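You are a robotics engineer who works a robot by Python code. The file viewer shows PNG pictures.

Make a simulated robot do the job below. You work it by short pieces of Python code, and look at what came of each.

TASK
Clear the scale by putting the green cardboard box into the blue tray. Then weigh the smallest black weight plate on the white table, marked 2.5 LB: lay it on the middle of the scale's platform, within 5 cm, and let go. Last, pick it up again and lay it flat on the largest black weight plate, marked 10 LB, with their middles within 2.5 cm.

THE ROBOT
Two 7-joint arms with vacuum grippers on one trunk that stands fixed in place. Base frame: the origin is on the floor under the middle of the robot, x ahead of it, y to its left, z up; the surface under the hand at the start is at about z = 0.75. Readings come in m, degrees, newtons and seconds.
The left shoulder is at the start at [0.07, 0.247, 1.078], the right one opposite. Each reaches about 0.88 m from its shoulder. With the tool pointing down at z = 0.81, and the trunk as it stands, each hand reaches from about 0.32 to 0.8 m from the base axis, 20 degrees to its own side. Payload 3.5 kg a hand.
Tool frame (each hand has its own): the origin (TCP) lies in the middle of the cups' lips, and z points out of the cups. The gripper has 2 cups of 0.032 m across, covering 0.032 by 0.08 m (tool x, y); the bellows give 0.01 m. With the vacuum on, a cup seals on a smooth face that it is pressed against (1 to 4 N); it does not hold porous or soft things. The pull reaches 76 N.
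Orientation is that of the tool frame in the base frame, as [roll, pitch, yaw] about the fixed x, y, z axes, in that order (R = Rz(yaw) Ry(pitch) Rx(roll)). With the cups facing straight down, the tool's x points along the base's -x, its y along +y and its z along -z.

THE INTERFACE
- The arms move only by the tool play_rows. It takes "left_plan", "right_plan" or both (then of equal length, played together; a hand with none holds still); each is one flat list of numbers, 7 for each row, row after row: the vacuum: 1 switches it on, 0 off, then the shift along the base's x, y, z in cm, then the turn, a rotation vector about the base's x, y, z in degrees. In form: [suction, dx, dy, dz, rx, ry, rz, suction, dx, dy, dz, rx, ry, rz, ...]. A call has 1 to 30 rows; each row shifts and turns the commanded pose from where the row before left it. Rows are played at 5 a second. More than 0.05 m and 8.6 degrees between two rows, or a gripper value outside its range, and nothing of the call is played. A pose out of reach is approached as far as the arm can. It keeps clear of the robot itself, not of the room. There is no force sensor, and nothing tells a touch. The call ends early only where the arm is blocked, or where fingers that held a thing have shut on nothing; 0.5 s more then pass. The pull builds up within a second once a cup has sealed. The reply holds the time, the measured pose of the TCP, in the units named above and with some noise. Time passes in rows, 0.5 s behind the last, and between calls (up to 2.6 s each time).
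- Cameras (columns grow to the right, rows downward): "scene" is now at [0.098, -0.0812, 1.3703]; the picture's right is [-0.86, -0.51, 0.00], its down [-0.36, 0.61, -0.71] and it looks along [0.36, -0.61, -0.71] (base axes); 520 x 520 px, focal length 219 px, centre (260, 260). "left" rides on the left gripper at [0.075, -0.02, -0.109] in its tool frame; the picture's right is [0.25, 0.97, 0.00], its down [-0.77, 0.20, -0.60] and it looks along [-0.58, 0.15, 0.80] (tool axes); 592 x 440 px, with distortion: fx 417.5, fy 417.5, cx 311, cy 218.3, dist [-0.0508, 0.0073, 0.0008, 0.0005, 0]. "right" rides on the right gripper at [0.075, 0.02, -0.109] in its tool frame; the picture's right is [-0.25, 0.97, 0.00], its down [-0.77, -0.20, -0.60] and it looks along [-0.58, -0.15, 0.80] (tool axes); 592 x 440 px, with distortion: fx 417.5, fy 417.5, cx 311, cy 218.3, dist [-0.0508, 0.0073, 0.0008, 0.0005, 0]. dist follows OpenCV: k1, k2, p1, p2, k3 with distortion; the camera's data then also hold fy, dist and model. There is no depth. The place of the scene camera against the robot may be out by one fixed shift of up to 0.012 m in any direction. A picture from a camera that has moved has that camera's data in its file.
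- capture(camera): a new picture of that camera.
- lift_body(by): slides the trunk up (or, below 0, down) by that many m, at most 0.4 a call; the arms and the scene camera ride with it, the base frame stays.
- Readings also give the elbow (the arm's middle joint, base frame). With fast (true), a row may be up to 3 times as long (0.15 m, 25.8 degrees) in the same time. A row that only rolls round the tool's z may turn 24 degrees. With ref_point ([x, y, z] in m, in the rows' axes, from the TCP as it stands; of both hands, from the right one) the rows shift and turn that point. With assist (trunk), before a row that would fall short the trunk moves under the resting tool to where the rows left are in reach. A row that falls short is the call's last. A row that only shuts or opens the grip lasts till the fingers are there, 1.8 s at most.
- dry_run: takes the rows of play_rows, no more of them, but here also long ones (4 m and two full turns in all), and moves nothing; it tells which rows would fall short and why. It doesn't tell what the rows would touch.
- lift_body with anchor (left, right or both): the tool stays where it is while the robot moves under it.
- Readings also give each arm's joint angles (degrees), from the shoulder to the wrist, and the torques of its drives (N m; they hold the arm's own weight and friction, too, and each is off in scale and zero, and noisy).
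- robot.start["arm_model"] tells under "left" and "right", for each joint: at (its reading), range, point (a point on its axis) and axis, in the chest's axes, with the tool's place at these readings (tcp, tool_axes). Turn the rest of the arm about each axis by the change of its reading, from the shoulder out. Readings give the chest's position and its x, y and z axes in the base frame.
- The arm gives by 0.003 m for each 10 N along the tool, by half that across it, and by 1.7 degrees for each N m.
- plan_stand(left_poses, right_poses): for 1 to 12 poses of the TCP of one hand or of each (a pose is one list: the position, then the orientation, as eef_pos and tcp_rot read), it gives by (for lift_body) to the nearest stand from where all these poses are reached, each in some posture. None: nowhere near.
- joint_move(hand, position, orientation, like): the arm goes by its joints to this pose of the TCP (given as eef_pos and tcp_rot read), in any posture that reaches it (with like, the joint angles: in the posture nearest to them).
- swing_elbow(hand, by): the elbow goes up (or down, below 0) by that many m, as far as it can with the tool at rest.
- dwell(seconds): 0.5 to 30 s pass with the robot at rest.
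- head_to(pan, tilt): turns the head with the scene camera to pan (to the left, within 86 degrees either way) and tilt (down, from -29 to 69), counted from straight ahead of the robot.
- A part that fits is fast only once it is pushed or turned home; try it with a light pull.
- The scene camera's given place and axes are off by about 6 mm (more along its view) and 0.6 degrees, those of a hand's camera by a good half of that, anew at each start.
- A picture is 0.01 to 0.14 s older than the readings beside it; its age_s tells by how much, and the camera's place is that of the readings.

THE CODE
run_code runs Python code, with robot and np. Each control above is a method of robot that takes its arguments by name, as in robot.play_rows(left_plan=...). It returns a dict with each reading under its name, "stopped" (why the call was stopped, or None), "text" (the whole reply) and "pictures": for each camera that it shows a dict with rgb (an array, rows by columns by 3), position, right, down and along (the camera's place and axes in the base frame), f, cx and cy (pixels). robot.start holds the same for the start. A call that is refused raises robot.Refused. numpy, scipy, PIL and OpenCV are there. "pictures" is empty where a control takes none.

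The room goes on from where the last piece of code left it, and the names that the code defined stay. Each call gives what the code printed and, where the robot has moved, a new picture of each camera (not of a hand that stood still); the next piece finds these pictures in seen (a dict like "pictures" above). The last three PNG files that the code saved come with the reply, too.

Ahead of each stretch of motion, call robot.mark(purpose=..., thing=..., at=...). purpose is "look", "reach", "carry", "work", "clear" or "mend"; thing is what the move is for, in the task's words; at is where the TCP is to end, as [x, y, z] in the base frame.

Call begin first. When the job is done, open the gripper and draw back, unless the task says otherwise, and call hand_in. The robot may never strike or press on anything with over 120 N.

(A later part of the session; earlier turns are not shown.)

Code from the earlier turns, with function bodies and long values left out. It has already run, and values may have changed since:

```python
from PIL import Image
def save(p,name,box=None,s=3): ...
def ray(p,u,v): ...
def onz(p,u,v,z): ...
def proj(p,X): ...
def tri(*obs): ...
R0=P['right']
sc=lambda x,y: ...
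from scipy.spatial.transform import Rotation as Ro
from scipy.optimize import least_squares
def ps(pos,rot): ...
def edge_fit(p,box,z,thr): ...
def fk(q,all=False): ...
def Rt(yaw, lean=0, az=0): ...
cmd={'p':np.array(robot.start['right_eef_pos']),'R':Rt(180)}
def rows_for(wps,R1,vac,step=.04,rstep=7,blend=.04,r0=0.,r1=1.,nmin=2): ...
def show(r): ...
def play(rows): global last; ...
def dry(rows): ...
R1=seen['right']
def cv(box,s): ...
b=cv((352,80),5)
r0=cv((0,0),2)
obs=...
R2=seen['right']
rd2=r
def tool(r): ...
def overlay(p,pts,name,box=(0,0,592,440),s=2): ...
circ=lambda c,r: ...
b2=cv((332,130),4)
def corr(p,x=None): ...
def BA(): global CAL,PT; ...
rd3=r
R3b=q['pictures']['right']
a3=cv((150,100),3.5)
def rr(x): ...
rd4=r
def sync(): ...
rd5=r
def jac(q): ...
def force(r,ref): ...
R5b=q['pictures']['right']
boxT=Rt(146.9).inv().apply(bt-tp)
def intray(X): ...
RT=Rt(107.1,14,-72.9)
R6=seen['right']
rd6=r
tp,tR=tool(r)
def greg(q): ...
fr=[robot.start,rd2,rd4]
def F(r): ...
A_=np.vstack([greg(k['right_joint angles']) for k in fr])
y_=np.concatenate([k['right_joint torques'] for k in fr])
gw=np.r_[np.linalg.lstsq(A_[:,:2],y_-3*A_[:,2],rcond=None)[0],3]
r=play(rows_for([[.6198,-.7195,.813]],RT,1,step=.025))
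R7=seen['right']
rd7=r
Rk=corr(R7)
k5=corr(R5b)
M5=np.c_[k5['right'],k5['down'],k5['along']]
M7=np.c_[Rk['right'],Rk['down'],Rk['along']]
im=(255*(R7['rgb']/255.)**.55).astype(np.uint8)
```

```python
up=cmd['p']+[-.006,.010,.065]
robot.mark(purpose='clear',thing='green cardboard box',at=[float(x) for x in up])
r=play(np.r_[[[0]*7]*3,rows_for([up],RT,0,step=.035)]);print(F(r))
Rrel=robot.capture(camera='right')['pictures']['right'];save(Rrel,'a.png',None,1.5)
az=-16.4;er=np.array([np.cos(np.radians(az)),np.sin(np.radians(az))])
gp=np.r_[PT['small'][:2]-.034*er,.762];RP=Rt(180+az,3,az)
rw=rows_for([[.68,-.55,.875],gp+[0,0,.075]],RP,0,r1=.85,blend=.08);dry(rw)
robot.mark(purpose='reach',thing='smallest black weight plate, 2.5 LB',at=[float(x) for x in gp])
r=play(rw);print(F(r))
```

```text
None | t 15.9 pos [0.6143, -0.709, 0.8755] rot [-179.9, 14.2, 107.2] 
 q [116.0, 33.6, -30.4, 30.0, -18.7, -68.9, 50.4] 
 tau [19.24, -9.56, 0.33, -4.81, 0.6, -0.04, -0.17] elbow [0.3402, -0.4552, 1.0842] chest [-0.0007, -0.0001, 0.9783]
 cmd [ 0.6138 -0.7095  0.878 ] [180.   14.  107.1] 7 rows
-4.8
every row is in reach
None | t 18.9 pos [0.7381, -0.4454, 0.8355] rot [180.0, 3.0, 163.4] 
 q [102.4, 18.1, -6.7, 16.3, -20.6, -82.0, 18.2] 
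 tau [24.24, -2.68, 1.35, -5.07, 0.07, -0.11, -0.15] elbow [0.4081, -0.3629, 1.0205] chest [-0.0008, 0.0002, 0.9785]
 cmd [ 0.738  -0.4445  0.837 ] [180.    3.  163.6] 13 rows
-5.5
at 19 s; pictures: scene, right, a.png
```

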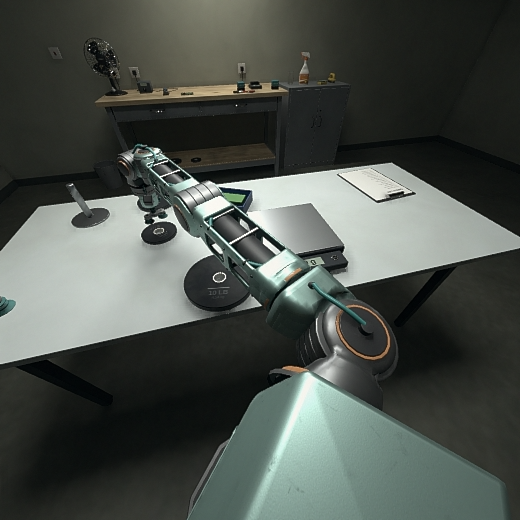

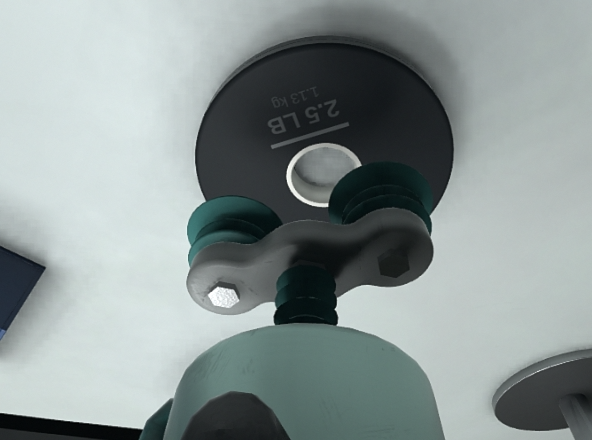

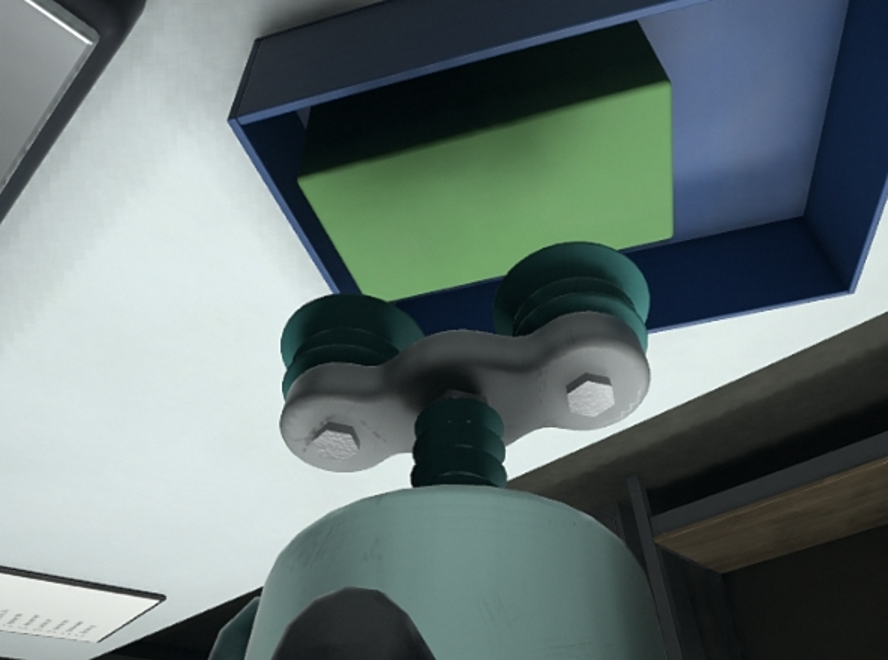

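```python
R8=seen['right'];S8=seen['scene'];rd8=r
q=dict(R8);q['rgb']=(255*(R8['rgb']/255.)**.7).astype(np.uint8)
save(q,'a.png',(180,20,470,240),4.5)
save(S8,'b.png',(205,180,365,290),8)
```

```text
at 19 s; pictures: a.png, b.png
```

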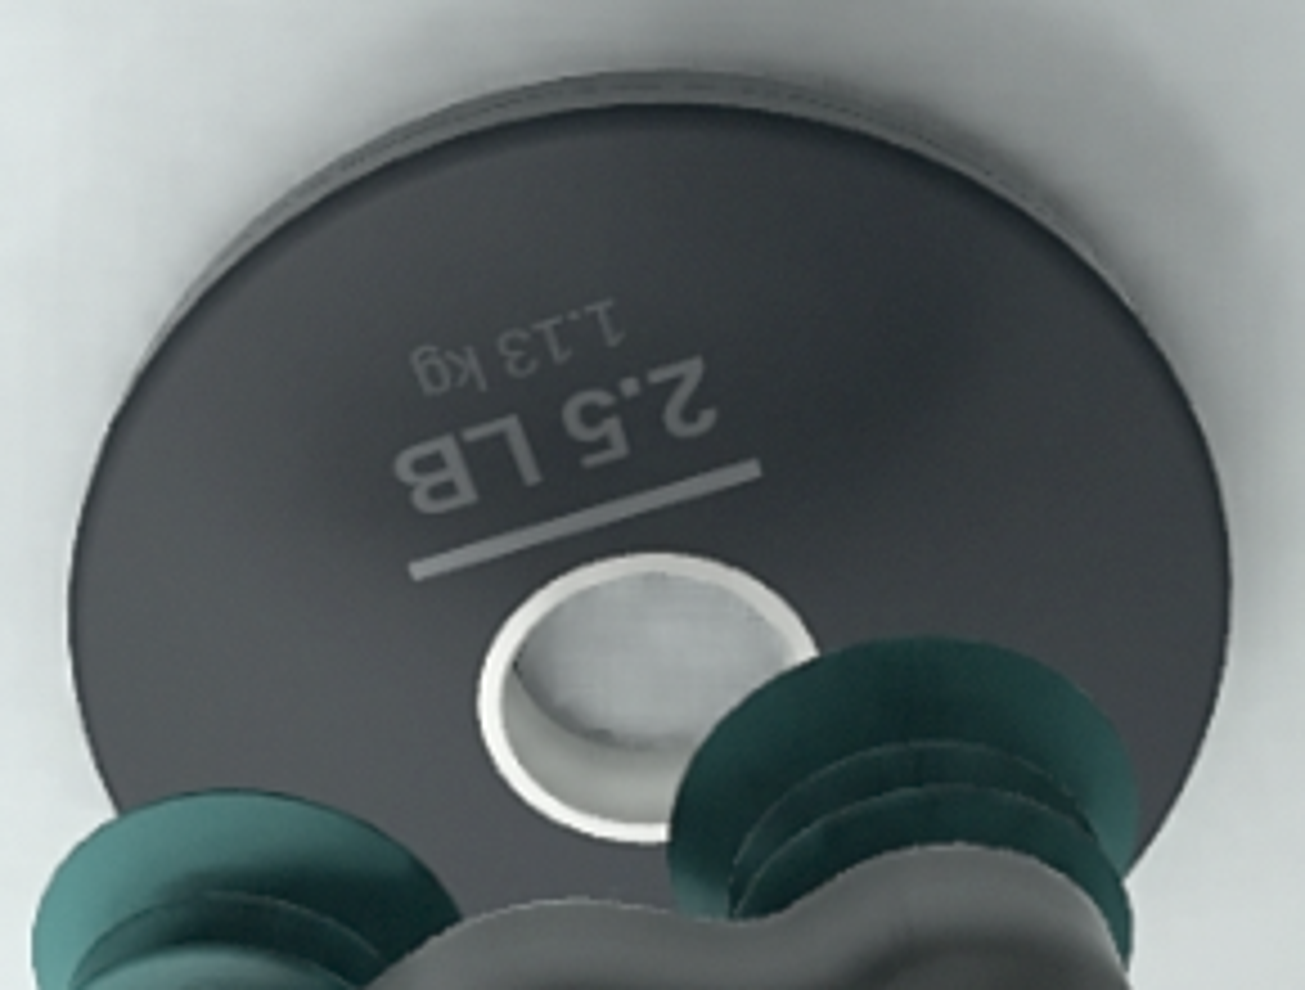

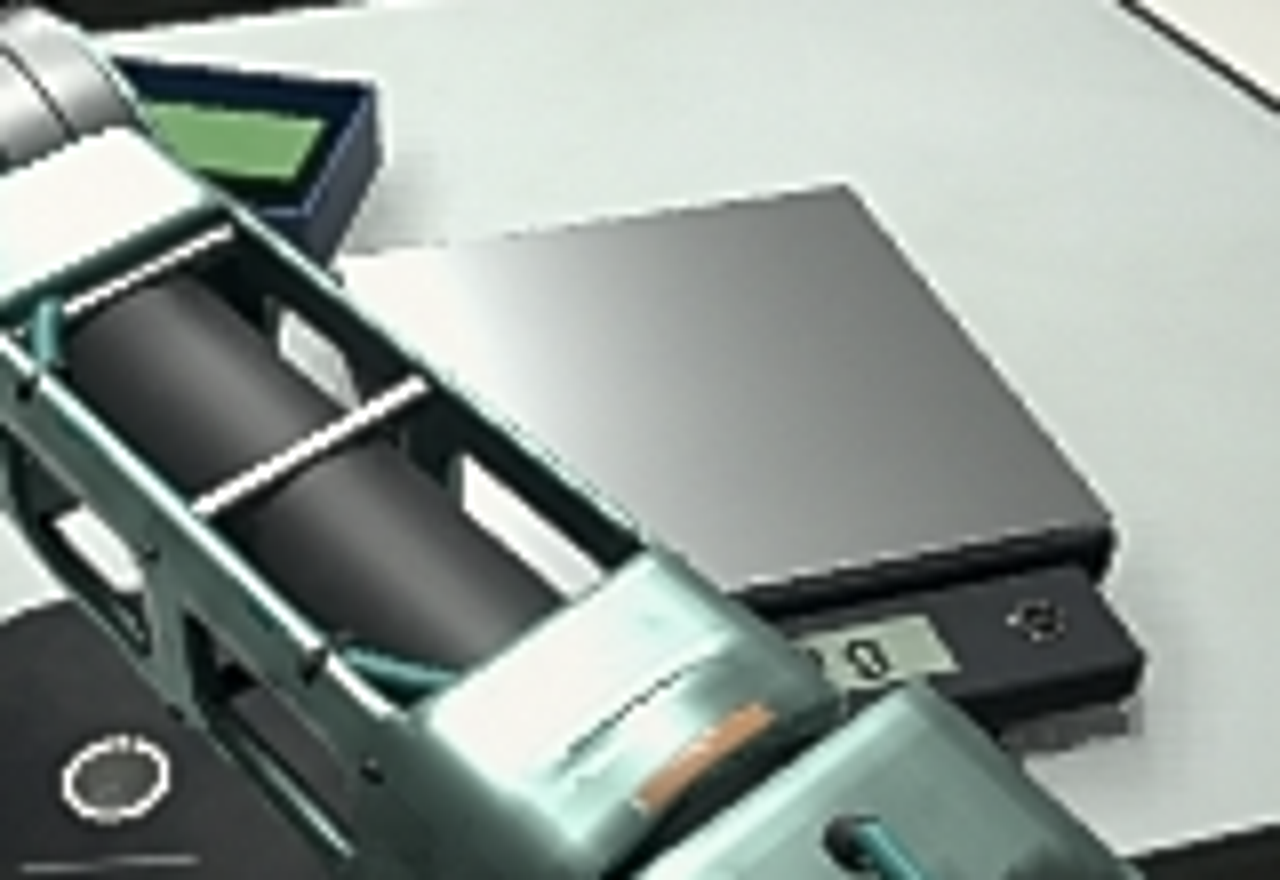

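```python
a8=cv((180,20),4.5);b8=cv((205,180),8)
def cfit(p,px,z):
    X=np.array([onz(p,u,v,z) for u,v in px])
    s=least_squares(lambda q:np.hypot(X[:,0]-q[0],X[:,1]-q[1])-q[2],[*X[:,:2].mean(0),.05]);return s.x,round(s.fun.std(),5)
rim=[a8(*q) for q in [(118,805),(70,610),(100,460),(210,285),(400,155),(660,103),(900,140),(1100,275),(1200,430),(1231,580),(1200,750),(1140,855)]]
ring=[a8(*q) for q in [(477,700),(500,625),(570,570),(660,551),(750,577),(810,640),(500,775),(570,829),(645,843)]]
hole_top=[a8(*q) for q in [(500,700),(525,632),(585,585),(660,571),(740,593),(795,650),(520,765),(580,812),(650,823)]]
hole_bot=[a8(*q) for q in [(515,665),(535,705),(570,734),(620,750),(680,745)]]
Rk=corr(R8)
for z in (.755,.758,.761):print(z,cfit(Rk,rim,z),cfit(Rk,ring,z),cfit(Rk,hole_top,z))
h=cfit(Rk,hole_top,.758)[0]
for z in (.744,.746,.748):print(z,[round(np.linalg.norm(onz(Rk,u,v,z)[:2]-h[:2])-h[2],4) for u,v in hole_bot])
cc=cfit(Rk,ring,.758)[0];obs['small'].append((R8,*proj(Rk,np.r_[cc[:2],.758])[0]))
obs['scB'].append((S8,*b8(846,183)))
BA();print('D',onz(corr(S8),*b8(1108,518),.7915))
```

```text
0.755 (array([ 0.7698, -0.4547,  0.0657]), np.float64(0.00014)) (array([ 0.7715, -0.4559,  0.02  ]), np.float64(8e-05)) (array([ 0.7714, -0.4555,  0.0175]), np.float64(0.00011))
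0.758 (array([ 0.7681, -0.4538,  0.0646]), np.float64(0.00014)) (array([ 0.7697, -0.455 ,  0.0197]), np.float64(8e-05)) (array([ 0.7696, -0.4546,  0.0172]), np.float64(0.00011))
0.761 (array([ 0.7663, -0.4529,  0.0636]), np.float64(0.00014)) (array([ 0.7679, -0.4541,  0.0194]), np.float64(8e-05)) (array([ 0.7678, -0.4537,  0.0169]), np.float64(0.00011))
0.744 [np.float64(-0.0009), np.float64(-0.0007), np.float64(-0.0006), np.float64(-0.0007), np.float64(-0.0011)]
0.746 [np.float64(-0.0012), np.float64(-0.0014), np.float64(-0.0017), np.float64(-0.0021), np.float64(-0.0025)]
0.748 [np.float64(-0.0014), np.float64(-0.0021), np.float64(-0.0028), np.float64(-0.0035), np.float64(-0.0039)]
rms 0.6031662391713608 [ 0.0012 -0.0031  0.0003  0.01   -0.0008 -0.0043  0.0017  0.0011  0.0031
 -0.0053 -0.0061  0.0027]
box_far_r [ 0.4384 -0.7809  0.8463]
box_far_l [ 0.4983 -0.6894  0.8465]
box_near_r [ 0.3889 -0.7479  0.8466]
box_near_r_bot [ 0.3888 -0.7481  0.7922]
scB [ 0.3303 -0.8764  0.7916]
scC [ 0.5206 -0.6856  0.7912]
scA [ 0.3306 -0.4961  0.7909]
tr_near [ 0.5527 -0.7063  0.7946]
tr_near_bot [ 0.552  -0.7067  0.7463]
tr_left [ 0.7428 -0.6481  0.7946]
tr_left_bot [ 0.7418 -0.6483  0.7465]
tr_far [ 0.7836 -0.7807  0.7946]
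tr_far_in [ 0.7793 -0.7791  0.7492]
box_near_l [ 0.4483 -0.6564  0.8469]
tr_right [ 0.5933 -0.84    0.7946]
small [ 0.77   -0.455   0.7575]
big [ 0.4217 -0.3838  0.7671]
b2_nr [ 0.3619 -0.6912  0.8468]
b2_nl [ 0.4207 -0.5996  0.8466]
b2_fl [ 0.4698 -0.6314  0.8468]
D [ 0.1426 -0.6858  0.7915]
at 19 s; pictures: none, as the robot has not moved
```

```python
gp=np.array([.7368,-.4442,.760])
robot.mark(purpose='reach',thing='smallest black weight plate, 2.5 LB',at=[float(x) for x in gp])
rw=rows_for([gp],RP,0,step=.022);rw[-1:,0]=1
r=play(np.r_[rw,[[1,0,0,0,0,0,0]]*3]);print(F(r))
```

```text
None | t 20.7 pos [0.7363, -0.4447, 0.7591] rot [180.0, 2.4, 163.3] 
 q [97.4, 17.9, -8.0, 19.3, -21.7, -74.3, 19.2] 
 tau [-22.66, 3.81, -0.68, 13.41, -0.5, -1.94, -0.19] elbow [0.4117, -0.359, 0.9927] chest [0.0008, -0.0004, 0.9793]
 cmd [ 0.7368 -0.4442  0.76  ] [180.    3.  163.6] 9 rows
-73.3
at 21 s; pictures: scene, right
```

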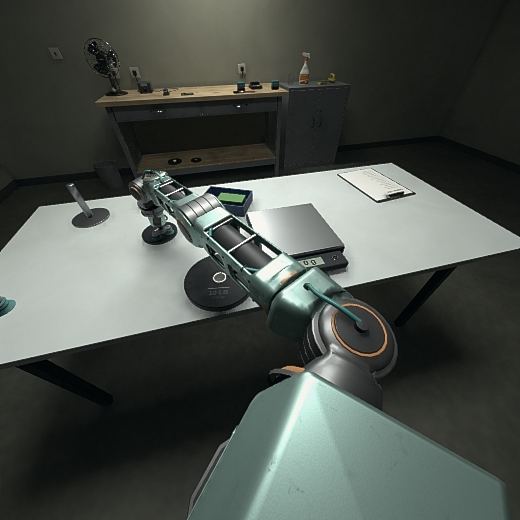

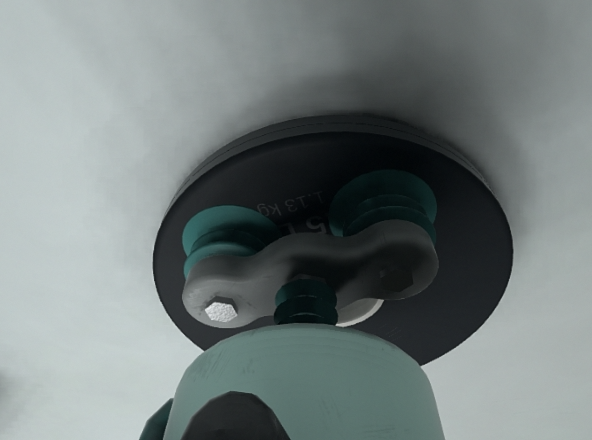

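```python
R9=seen['right'];rd9=r
SC=np.array([.331,-.686]);e2=np.array([np.cos(np.radians(-30)),np.sin(np.radians(-30))])
pS=np.r_[SC-.0335*e2,.804]
robot.mark(purpose='carry',thing='smallest black weight plate, 2.5 LB',at=[float(x) for x in pS])
r=play(rows_for([cmd['p']+[-.006,0,.035]],RP,1,step=.015));print(F(r))
```

```text
None | t 22.0 pos [0.7298, -0.4449, 0.7908] rot [-180.0, 2.1, 163.3] 
 q [103.8, 17.4, -11.9, 26.5, -26.0, -72.8, 22.4] 
 tau [-10.94, 4.08, -0.14, 7.69, 0.39, -0.41, -0.26] elbow [0.4026, -0.3632, 1.0277] chest [0.0001, -0.0012, 0.9776]
 cmd [ 0.7308 -0.4442  0.795 ] [180.    3.  163.6] 4 rows
-56.2
at 22 s; pictures: scene, right
```

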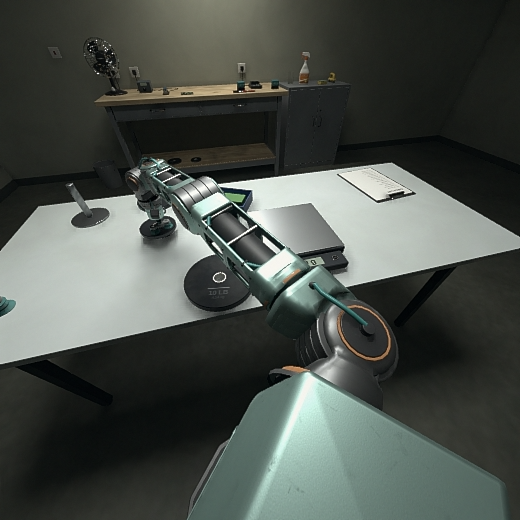

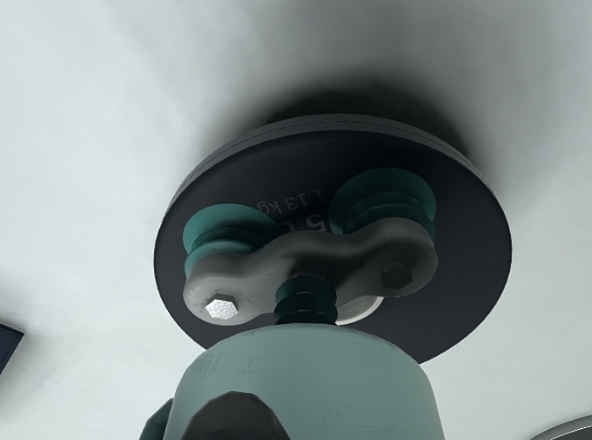

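```python
R10=seen['right'];RS=Rt(150,3,-30);pS[2]=.805
rw=rows_for([[.68,-.468,.86],[pS[0],pS[1],.86],pS+[0,0,.008]],RS,1,step=.036,blend=.06,r1=.8)
rw=np.r_[rw,[[1,0,0,-.5,0,0,0],[1,0,0,-.3,0,0,0]]]
r=play(rw);print(F(r))
```

```text
None | t 26.4 pos [0.3038, -0.6707, 0.81] rot [179.8, 3.1, 149.8] 
 q [136.3, 24.2, -74.0, 101.1, -45.4, -31.0, -12.7] 
 tau [-6.19, 18.93, 7.04, 8.83, 0.61, -1.25, -0.23] elbow [0.2903, -0.4197, 1.1995] chest [0.0003, 0.0015, 0.9786]
 cmd [ 0.302  -0.6693  0.805 ] [180.   3. 150.] 20 rows
-85.9
at 26 s; pictures: scene, right
```

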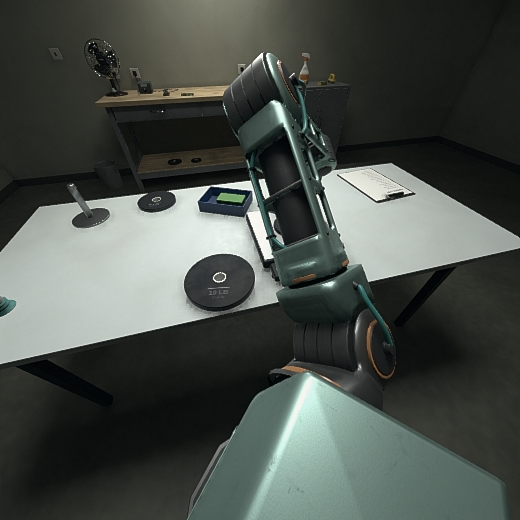

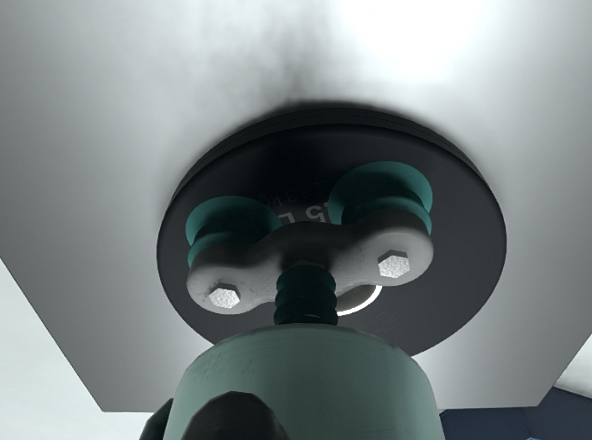

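```python
R11=robot.capture(camera='right')['pictures']['right'];rd11=r
q=dict(R11);q['rgb']=(255*(R11['rgb']/255.)**.6).astype(np.uint8);save(q,'a.png',None,2)
Rk=corr(R11);print(onz(Rk,102,411,.7915),onz(Rk,537,406,.7915),R11['position'],seen['right']['position'])
print(cfit(Rk,[(157,250),(180,312),(215,343),(506,235),(490,295),(440,342),(330,125),(490,187)],.803))
```

```text
[ 0.3316 -0.8776  0.7915] [ 0.5209 -0.6857  0.7915] [ 0.243  -0.6127  0.9142] [ 0.243  -0.6127  0.9142]
(array([ 0.3346, -0.6883,  0.0656]), np.float64(0.00028))
at 26 s; pictures: a.png
```

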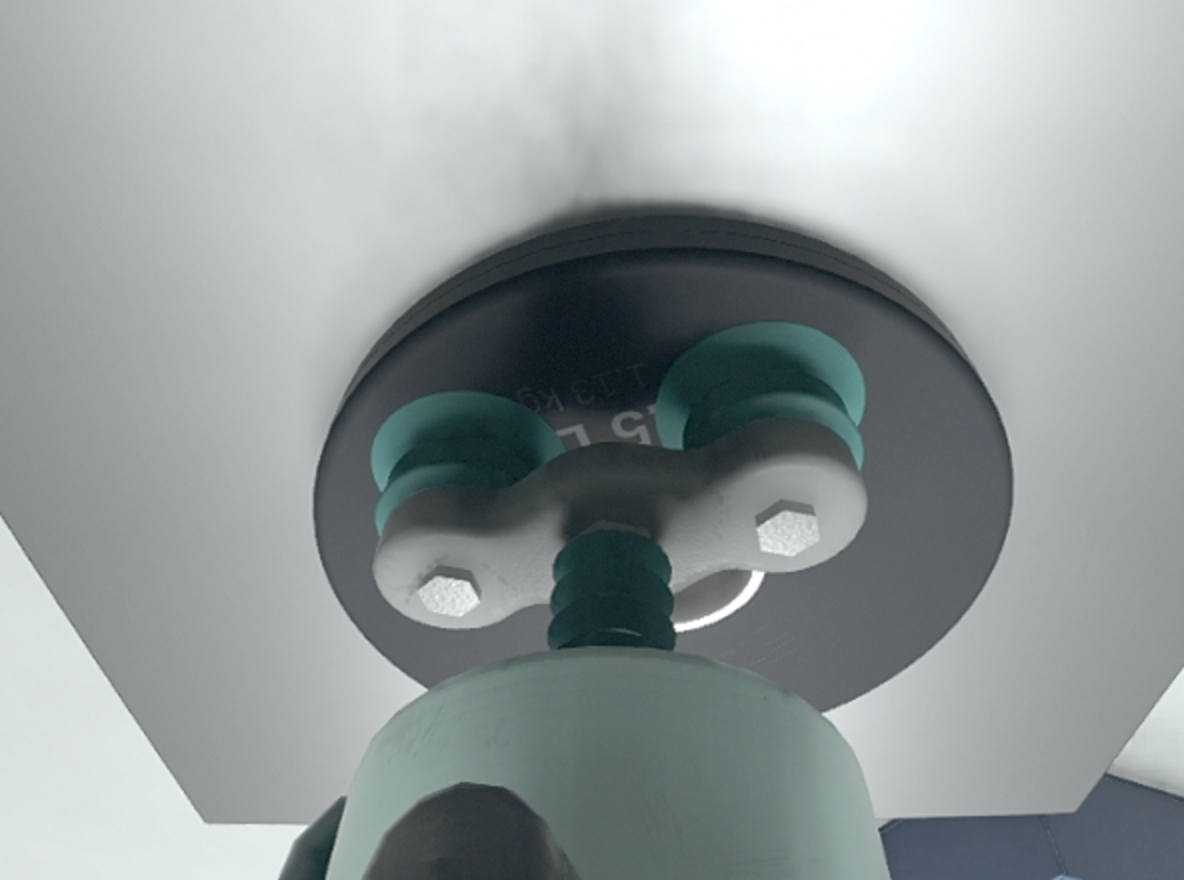

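```python
for n,k in dict(rd5=rd5,rd6=rd6,rd7=rd7,rd8=rd8,rd9=rd9,rd11=rd11).items():
    q=k['right_joint angles'];dt=np.array(k['right_joint torques'])-greg(q)@gw;J=jac(q);z=tool(k)[1].apply([0,0,1]);j=z@J[:3]
    print(n,j[:4],(dt/j)[:4], 'fk',fk(q)[0]@np.array(k['chest axes'])+k['chest position'],k['right_eef_pos'])
print(cfit(corr(R9),[(153,255),(176,320),(202,346),(513,240),(497,300),(440,355),(330,131),(496,192)],.758))
print(R9['position'])
```

```text
rd5 [-0.3355  0.3013  0.1341  0.2364] [ 99.1547 118.4463  90.6896  74.2161] fk [ 0.4058 -0.6638  0.8475] [0.4049, -0.6654, 0.8489]
rd6 [-0.5244  0.2394 -0.0109  0.3298] [77.0928 98.947  39.7835 59.5473] fk [ 0.6192 -0.7199  0.8817] [0.6176, -0.72, 0.8815]
rd7 [-0.5197  0.215  -0.004   0.3149] [ 76.5225  97.5434 -83.6667  59.1254] fk [ 0.6196 -0.7198  0.8094] [0.6186, -0.7202, 0.8087]
rd8 [-0.6597  0.0422 -0.0222  0.3296] [  5.5831 -18.3348 -42.0065   6.2476] fk [ 0.7368 -0.4456  0.8352] [0.7381, -0.4454, 0.8355]
rd9 [-0.6561  0.0251 -0.0175  0.3239] [ 77.2296 196.9258  53.2149  63.1343] fk [ 0.7362 -0.4447  0.7608] [0.7363, -0.4447, 0.7591]
rd11 [-0.2245  0.2933  0.1824  0.1773] [ 89.6053 104.3139  63.0178  73.1   ] fk [ 0.3032 -0.6698  0.8114] [0.3038, -0.6707, 0.81]
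(array([ 0.7676, -0.4529,  0.0648]), np.float64(0.00051))
[ 0.6641 -0.402   0.8637]
at 26 s; pictures: none, as the robot has not moved
```

```python
D=np.array([onz(corr(R0),*r0(u,v),.778) for u,v in [(708,62),(735,15),(835,95),(810,138)]]);print(D)
for d in ([-.06,.06,.05],[-.07,.07,.05],[-.08,.08,.05],[-.08,.08,.06],[-.09,.08,.06]):
    q=corr(R11);q['position']=q['position']+d;print(d,proj(q,D).round().ravel())
```

```text
[[ 0.1994 -0.5893  0.778 ]
 [ 0.185  -0.5758  0.778 ]
 [ 0.2244 -0.5416  0.778 ]
 [ 0.2393 -0.5537  0.778 ]]
[-0.06, 0.06, 0.05] [267.   6. 262. -49. 398. -37. 397.  15.]
[-0.07, 0.07, 0.05] [269.  42. 265.  -9. 394.   2. 393.  50.]
[-0.08, 0.08, 0.05] [271.  75. 267.  28. 390.  38. 389.  82.]
[-0.08, 0.08, 0.06] [272.  67. 268.  22. 386.  32. 386.  74.]
[-0.09, 0.08, 0.06] [288.  81. 285.  39. 400.  48. 398.  88.]
at 26 s; pictures: none, as the robot has not moved
```

```python
pS=cmd['p'].copy();back=pS+[-.075,.075,.055]
robot.mark(purpose='clear',thing='smallest black weight plate, 2.5 LB',at=[float(x) for x in back])
r=play(np.r_[[[0]*7]*3,rows_for([pS+[0,0,.045],back],RS,0,step=.035,blend=.025),[[0]*7]*3]);print(F(r))
```

```text
None | t 29.6 pos [0.2258, -0.5945, 0.8578] rot [179.8, 3.1, 149.9] 
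 q [142.7, 12.4, -86.6, 122.9, -46.7, -30.1, -26.4] 
 tau [8.92, -11.83, -2.85, -2.77, 0.04, -0.1, -0.12] elbow [0.2794, -0.3534, 1.2469] chest [0.0009, -0.0001, 0.9776]
 cmd [ 0.227  -0.5943  0.86  ] [180.   3. 150.] 13 rows
-1.5
at 30 s; pictures: scene, right
```

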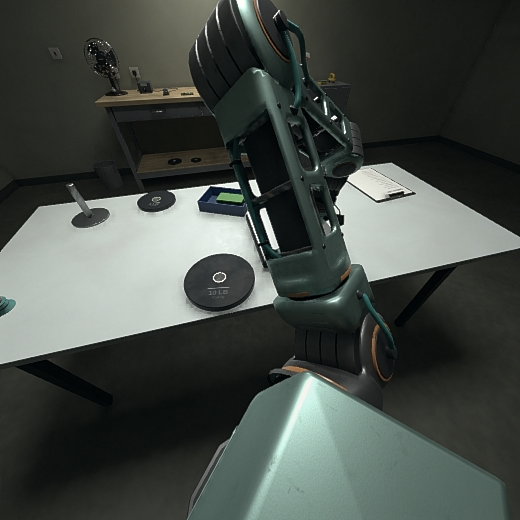

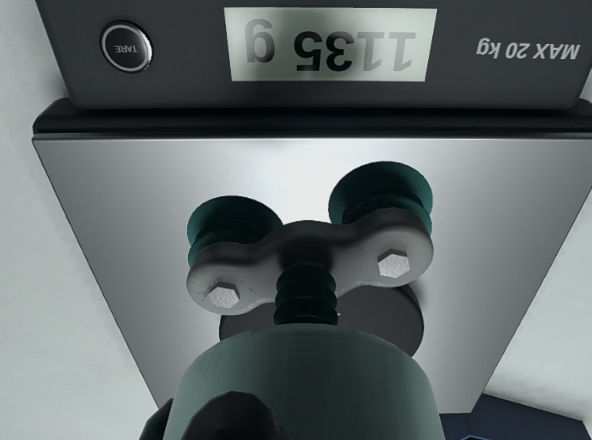

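```python
R12=seen['right'];S12=seen['scene'];Rk=corr(R12)
print('corners',onz(Rk,33,138.5,.7915),onz(Rk,471,412,.7915))
overlay(Rk,circ([.3335,-.6873,.804],.0648),'a.png',(190,250,450,390),4)
overlay(corr(S12),np.r_[circ(PT['big'],.105),[PT['big']]],'b.png',(170,240,270,320),9)
```

```text
corners [ 0.1414 -0.6865  0.7915] [ 0.5189 -0.6851  0.7915]
at 30 s; pictures: a.png, b.png
```

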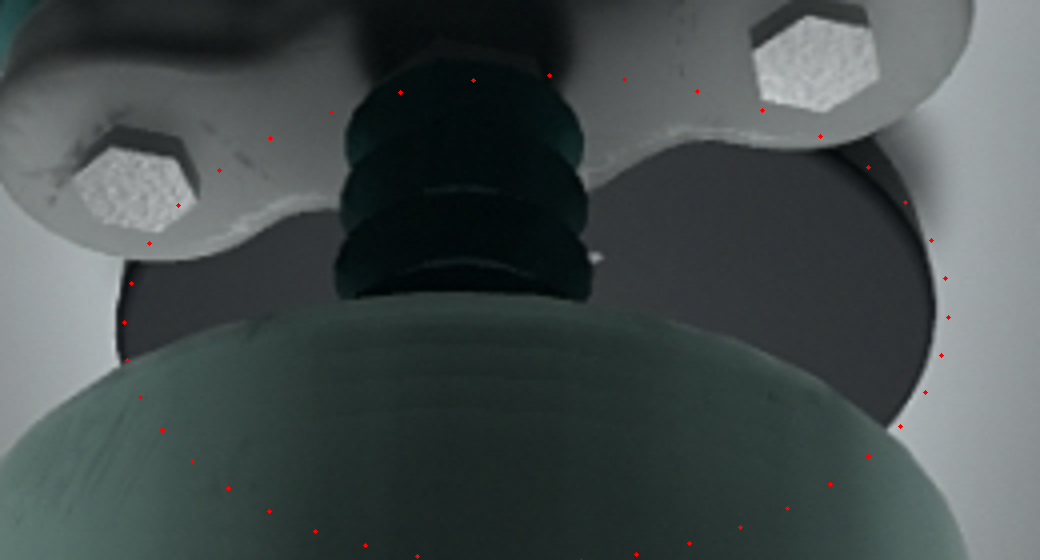

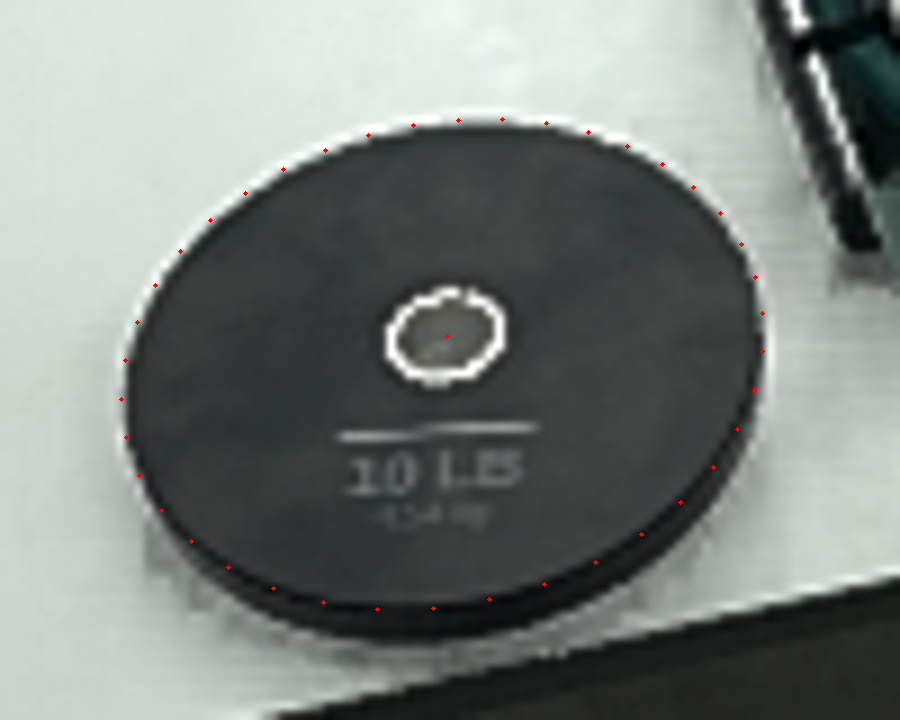

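```python
g2=np.array([.303,-.670,.807])
robot.mark(purpose='reach',thing='smallest black weight plate, 2.5 LB',at=[float(x) for x in g2])
rw=rows_for([g2+[0,0,.04],g2],RS,0,step=.028,blend=.025);rw[-1:,0]=1
r=play(np.r_[rw,[[1,0,0,0,0,0,0]]*3]);print(F(r))
```

```text
None | t 31.9 pos [0.3057, -0.6722, 0.8051] rot [-179.9, 3.0, 150.0] 
 q [136.6, 24.5, -72.9, 101.3, -43.7, -30.5, -13.3] 
 tau [-5.5, 18.82, 3.47, 8.56, 2.86, -2.15, -0.17] elbow [0.2918, -0.4234, 1.1988] chest [0.0012, 0.0002, 0.9776]
 cmd [ 0.303 -0.67   0.807] [180.   3. 150.] 11 rows
-81.9
at 32 s; pictures: scene, right
```

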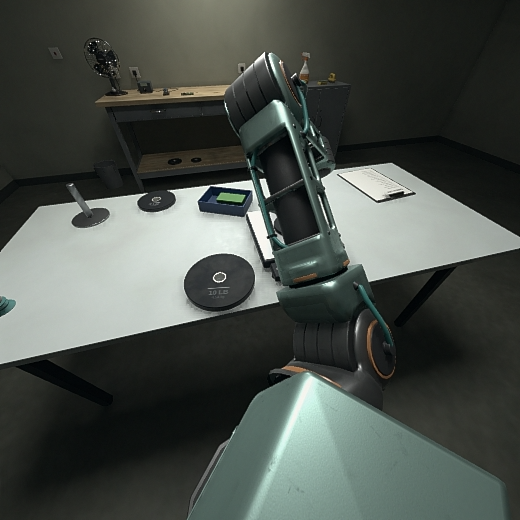

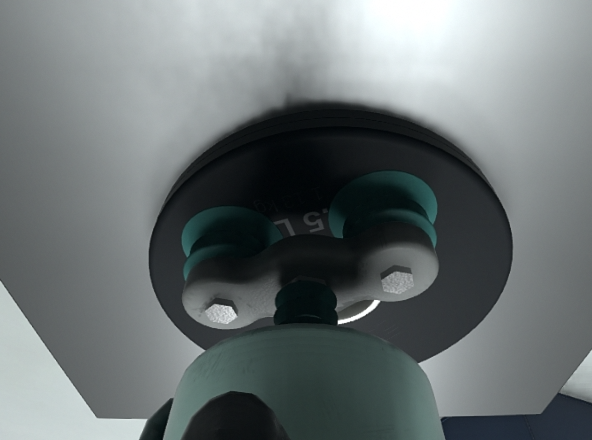

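```python
R13=seen['right'];cf=cfit(corr(R13),[(149,255),(174,322),(200,347),(513,238),(497,298),(440,353),(330,127),(495,188)],.8035);print(cf)
off=cf[0][:2]-np.array(r['right_eef_pos'][:2]);print(off,np.linalg.norm(off))
off=Ro.from_euler('z',10,degrees=True).apply(np.r_[off,0])[:2];RB=Rt(160,3,-20)
pB=np.r_[PT['big'][:2]-off,.783]
robot.mark(purpose='carry',thing='smallest black weight plate, 2.5 LB',at=[float(x) for x in pB])
rw=rows_for([cmd['p']+[0,0,.05],[pB[0],pB[1],.855],pB+[0,0,.022]],RB,1,step=.033,blend=.04,r0=.1,r1=.8)
r=play(rw);print(F(r))
```

```text
(array([ 0.3355, -0.688 ,  0.0658]), np.float64(0.00057))
[ 0.0298 -0.0158] 0.033712574535569785
None | t 35.8 pos [0.3897, -0.3753, 0.8021] rot [-180.0, 2.1, 159.4] 
 q [144.5, -11.2, -41.3, 132.1, -32.5, -19.5, 2.4] 
 tau [-4.13, 6.49, 2.21, 5.3, 2.15, -1.26, -0.31] elbow [0.2945, -0.1981, 1.2547] chest [0.0004, -0.0005, 0.9799]
 cmd [ 0.3896 -0.3734  0.805 ] [180.   3. 160.] 15 rows
-59.7
at 36 s; pictures: scene, right
```

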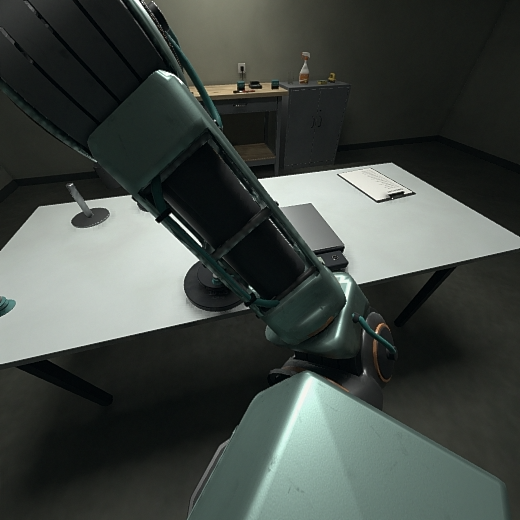

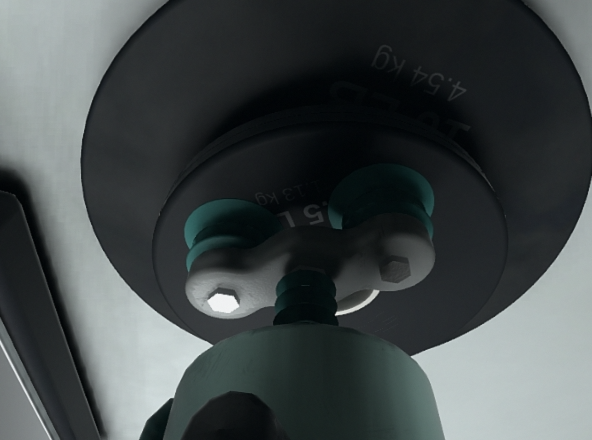

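```python
R14=seen['right'];Rk=corr(R14)
bp=[(170,0),(110,62),(81,160),(97,238),(150,305),(480,324),(550,263),(590,175),(575,62),(522,0)]
for z in (.763,.766):print(cfit(Rk,bp,z))
sp=[(152.5,250),(170,312),(508,238),(492,298),(330,121),(492,186)]
for z in (.796,.799):print(cfit(Rk,sp,z))
```

```text
(array([ 0.4257, -0.3862,  0.1078]), np.float64(0.00034))
(array([ 0.4235, -0.385 ,  0.1055]), np.float64(0.00033))
(array([ 0.4223, -0.3887,  0.0661]), np.float64(0.00046))
(array([ 0.4195, -0.387 ,  0.0642]), np.float64(0.00045))
at 36 s; pictures: none, as the robot has not moved
```

```python
r=play(rows_for([cmd['p']+[.002,.0025,-.022]],RB,1,step=.01));print(F(r))
```

```text
None | t 36.8 pos [0.3906, -0.3734, 0.7855] rot [180.0, 3.4, 160.0] 
 q [142.2, -10.4, -40.2, 132.6, -32.1, -15.2, 1.8] 
 tau [-9.29, 9.33, 4.16, 6.58, 1.94, -1.52, -0.25] elbow [0.3039, -0.2028, 1.2429] chest [-0.0003, -0.0001, 0.9785]
 cmd [ 0.3916 -0.3709  0.783 ] [180.   3. 160.] 4 rows
-77.0
at 37 s; pictures: scene, right
```

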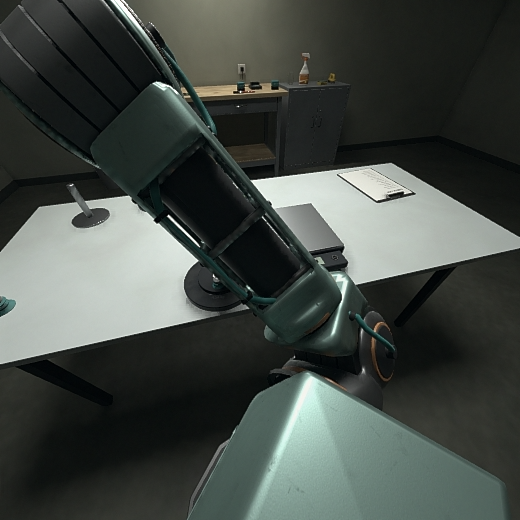

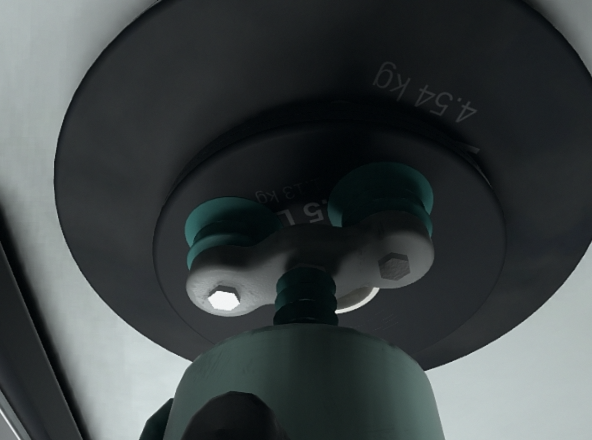

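```python
end=np.array([.385,-.42,.94])
rw=np.r_[[[0]*7]*3,rows_for([cmd['p']+[0,0,.05],end],RB,0,step=.035)];dry(rw)
robot.mark(purpose='clear',thing='smallest black weight plate, 2.5 LB',at=[float(x) for x in end])
r=play(rw);print(F(r))
```

```text
every row is in reach
None | t 39.9 pos [0.3836, -0.421, 0.9369] rot [179.7, 3.0, 160.1] 
 q [159.5, -11.3, -50.9, 123.4, -34.6, -43.3, -1.4] 
 tau [10.46, -3.0, -1.72, -3.79, 0.06, -0.07, -0.12] elbow [0.2128, -0.2007, 1.303] chest [0.0001, -0.0003, 0.9783]
 cmd [ 0.385 -0.42   0.94 ] [180.   3. 160.] 11 rows
-4.7
at 40 s; pictures: scene, right
```

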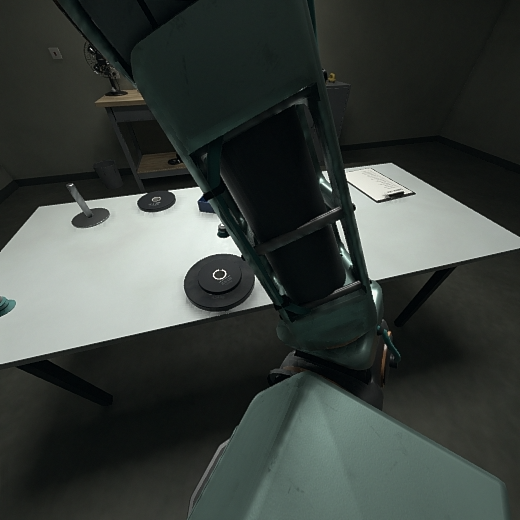

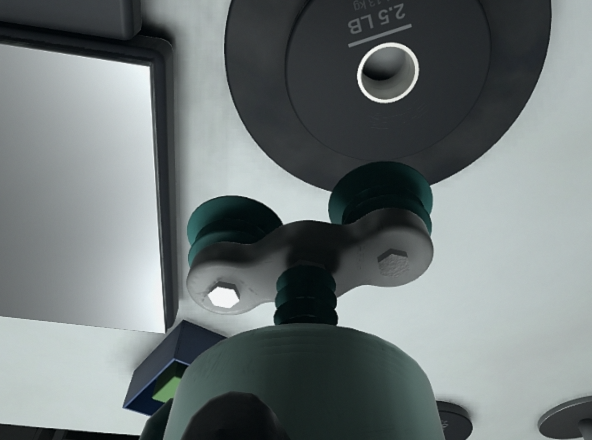

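```python
Rk=corr(seen['right'])
print(cfit(Rk,[(231,0),(224,50),(240,121),(280,166),(325,190),(440,181),(500,138),(540,75),(551,10)],.766))
print(cfit(Rk,[(356.5,75),(388,42),(419.5,70),(386,103.5)],.780))
print(onz(Rk,174,359,.795))
save(seen['scene'],'a.png',(170,240,270,320),8)
```

```text
(array([ 0.4239, -0.3838,  0.1057]), np.float64(0.00038))
(array([ 0.4228, -0.3838,  0.0199]), np.float64(0.0))
[ 0.5575 -0.7109  0.795 ]
at 40 s; pictures: a.png
```

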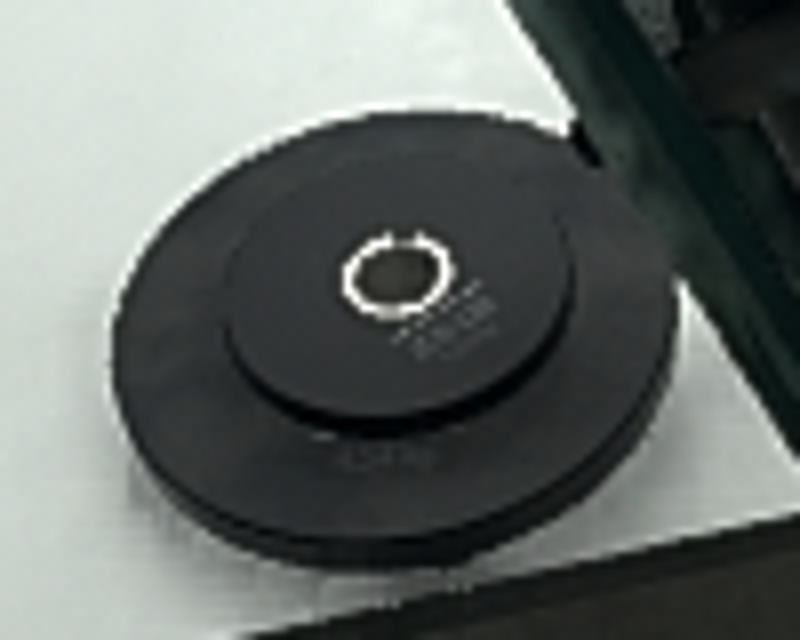

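Request:
hand_in()

```text
Handed in.
```

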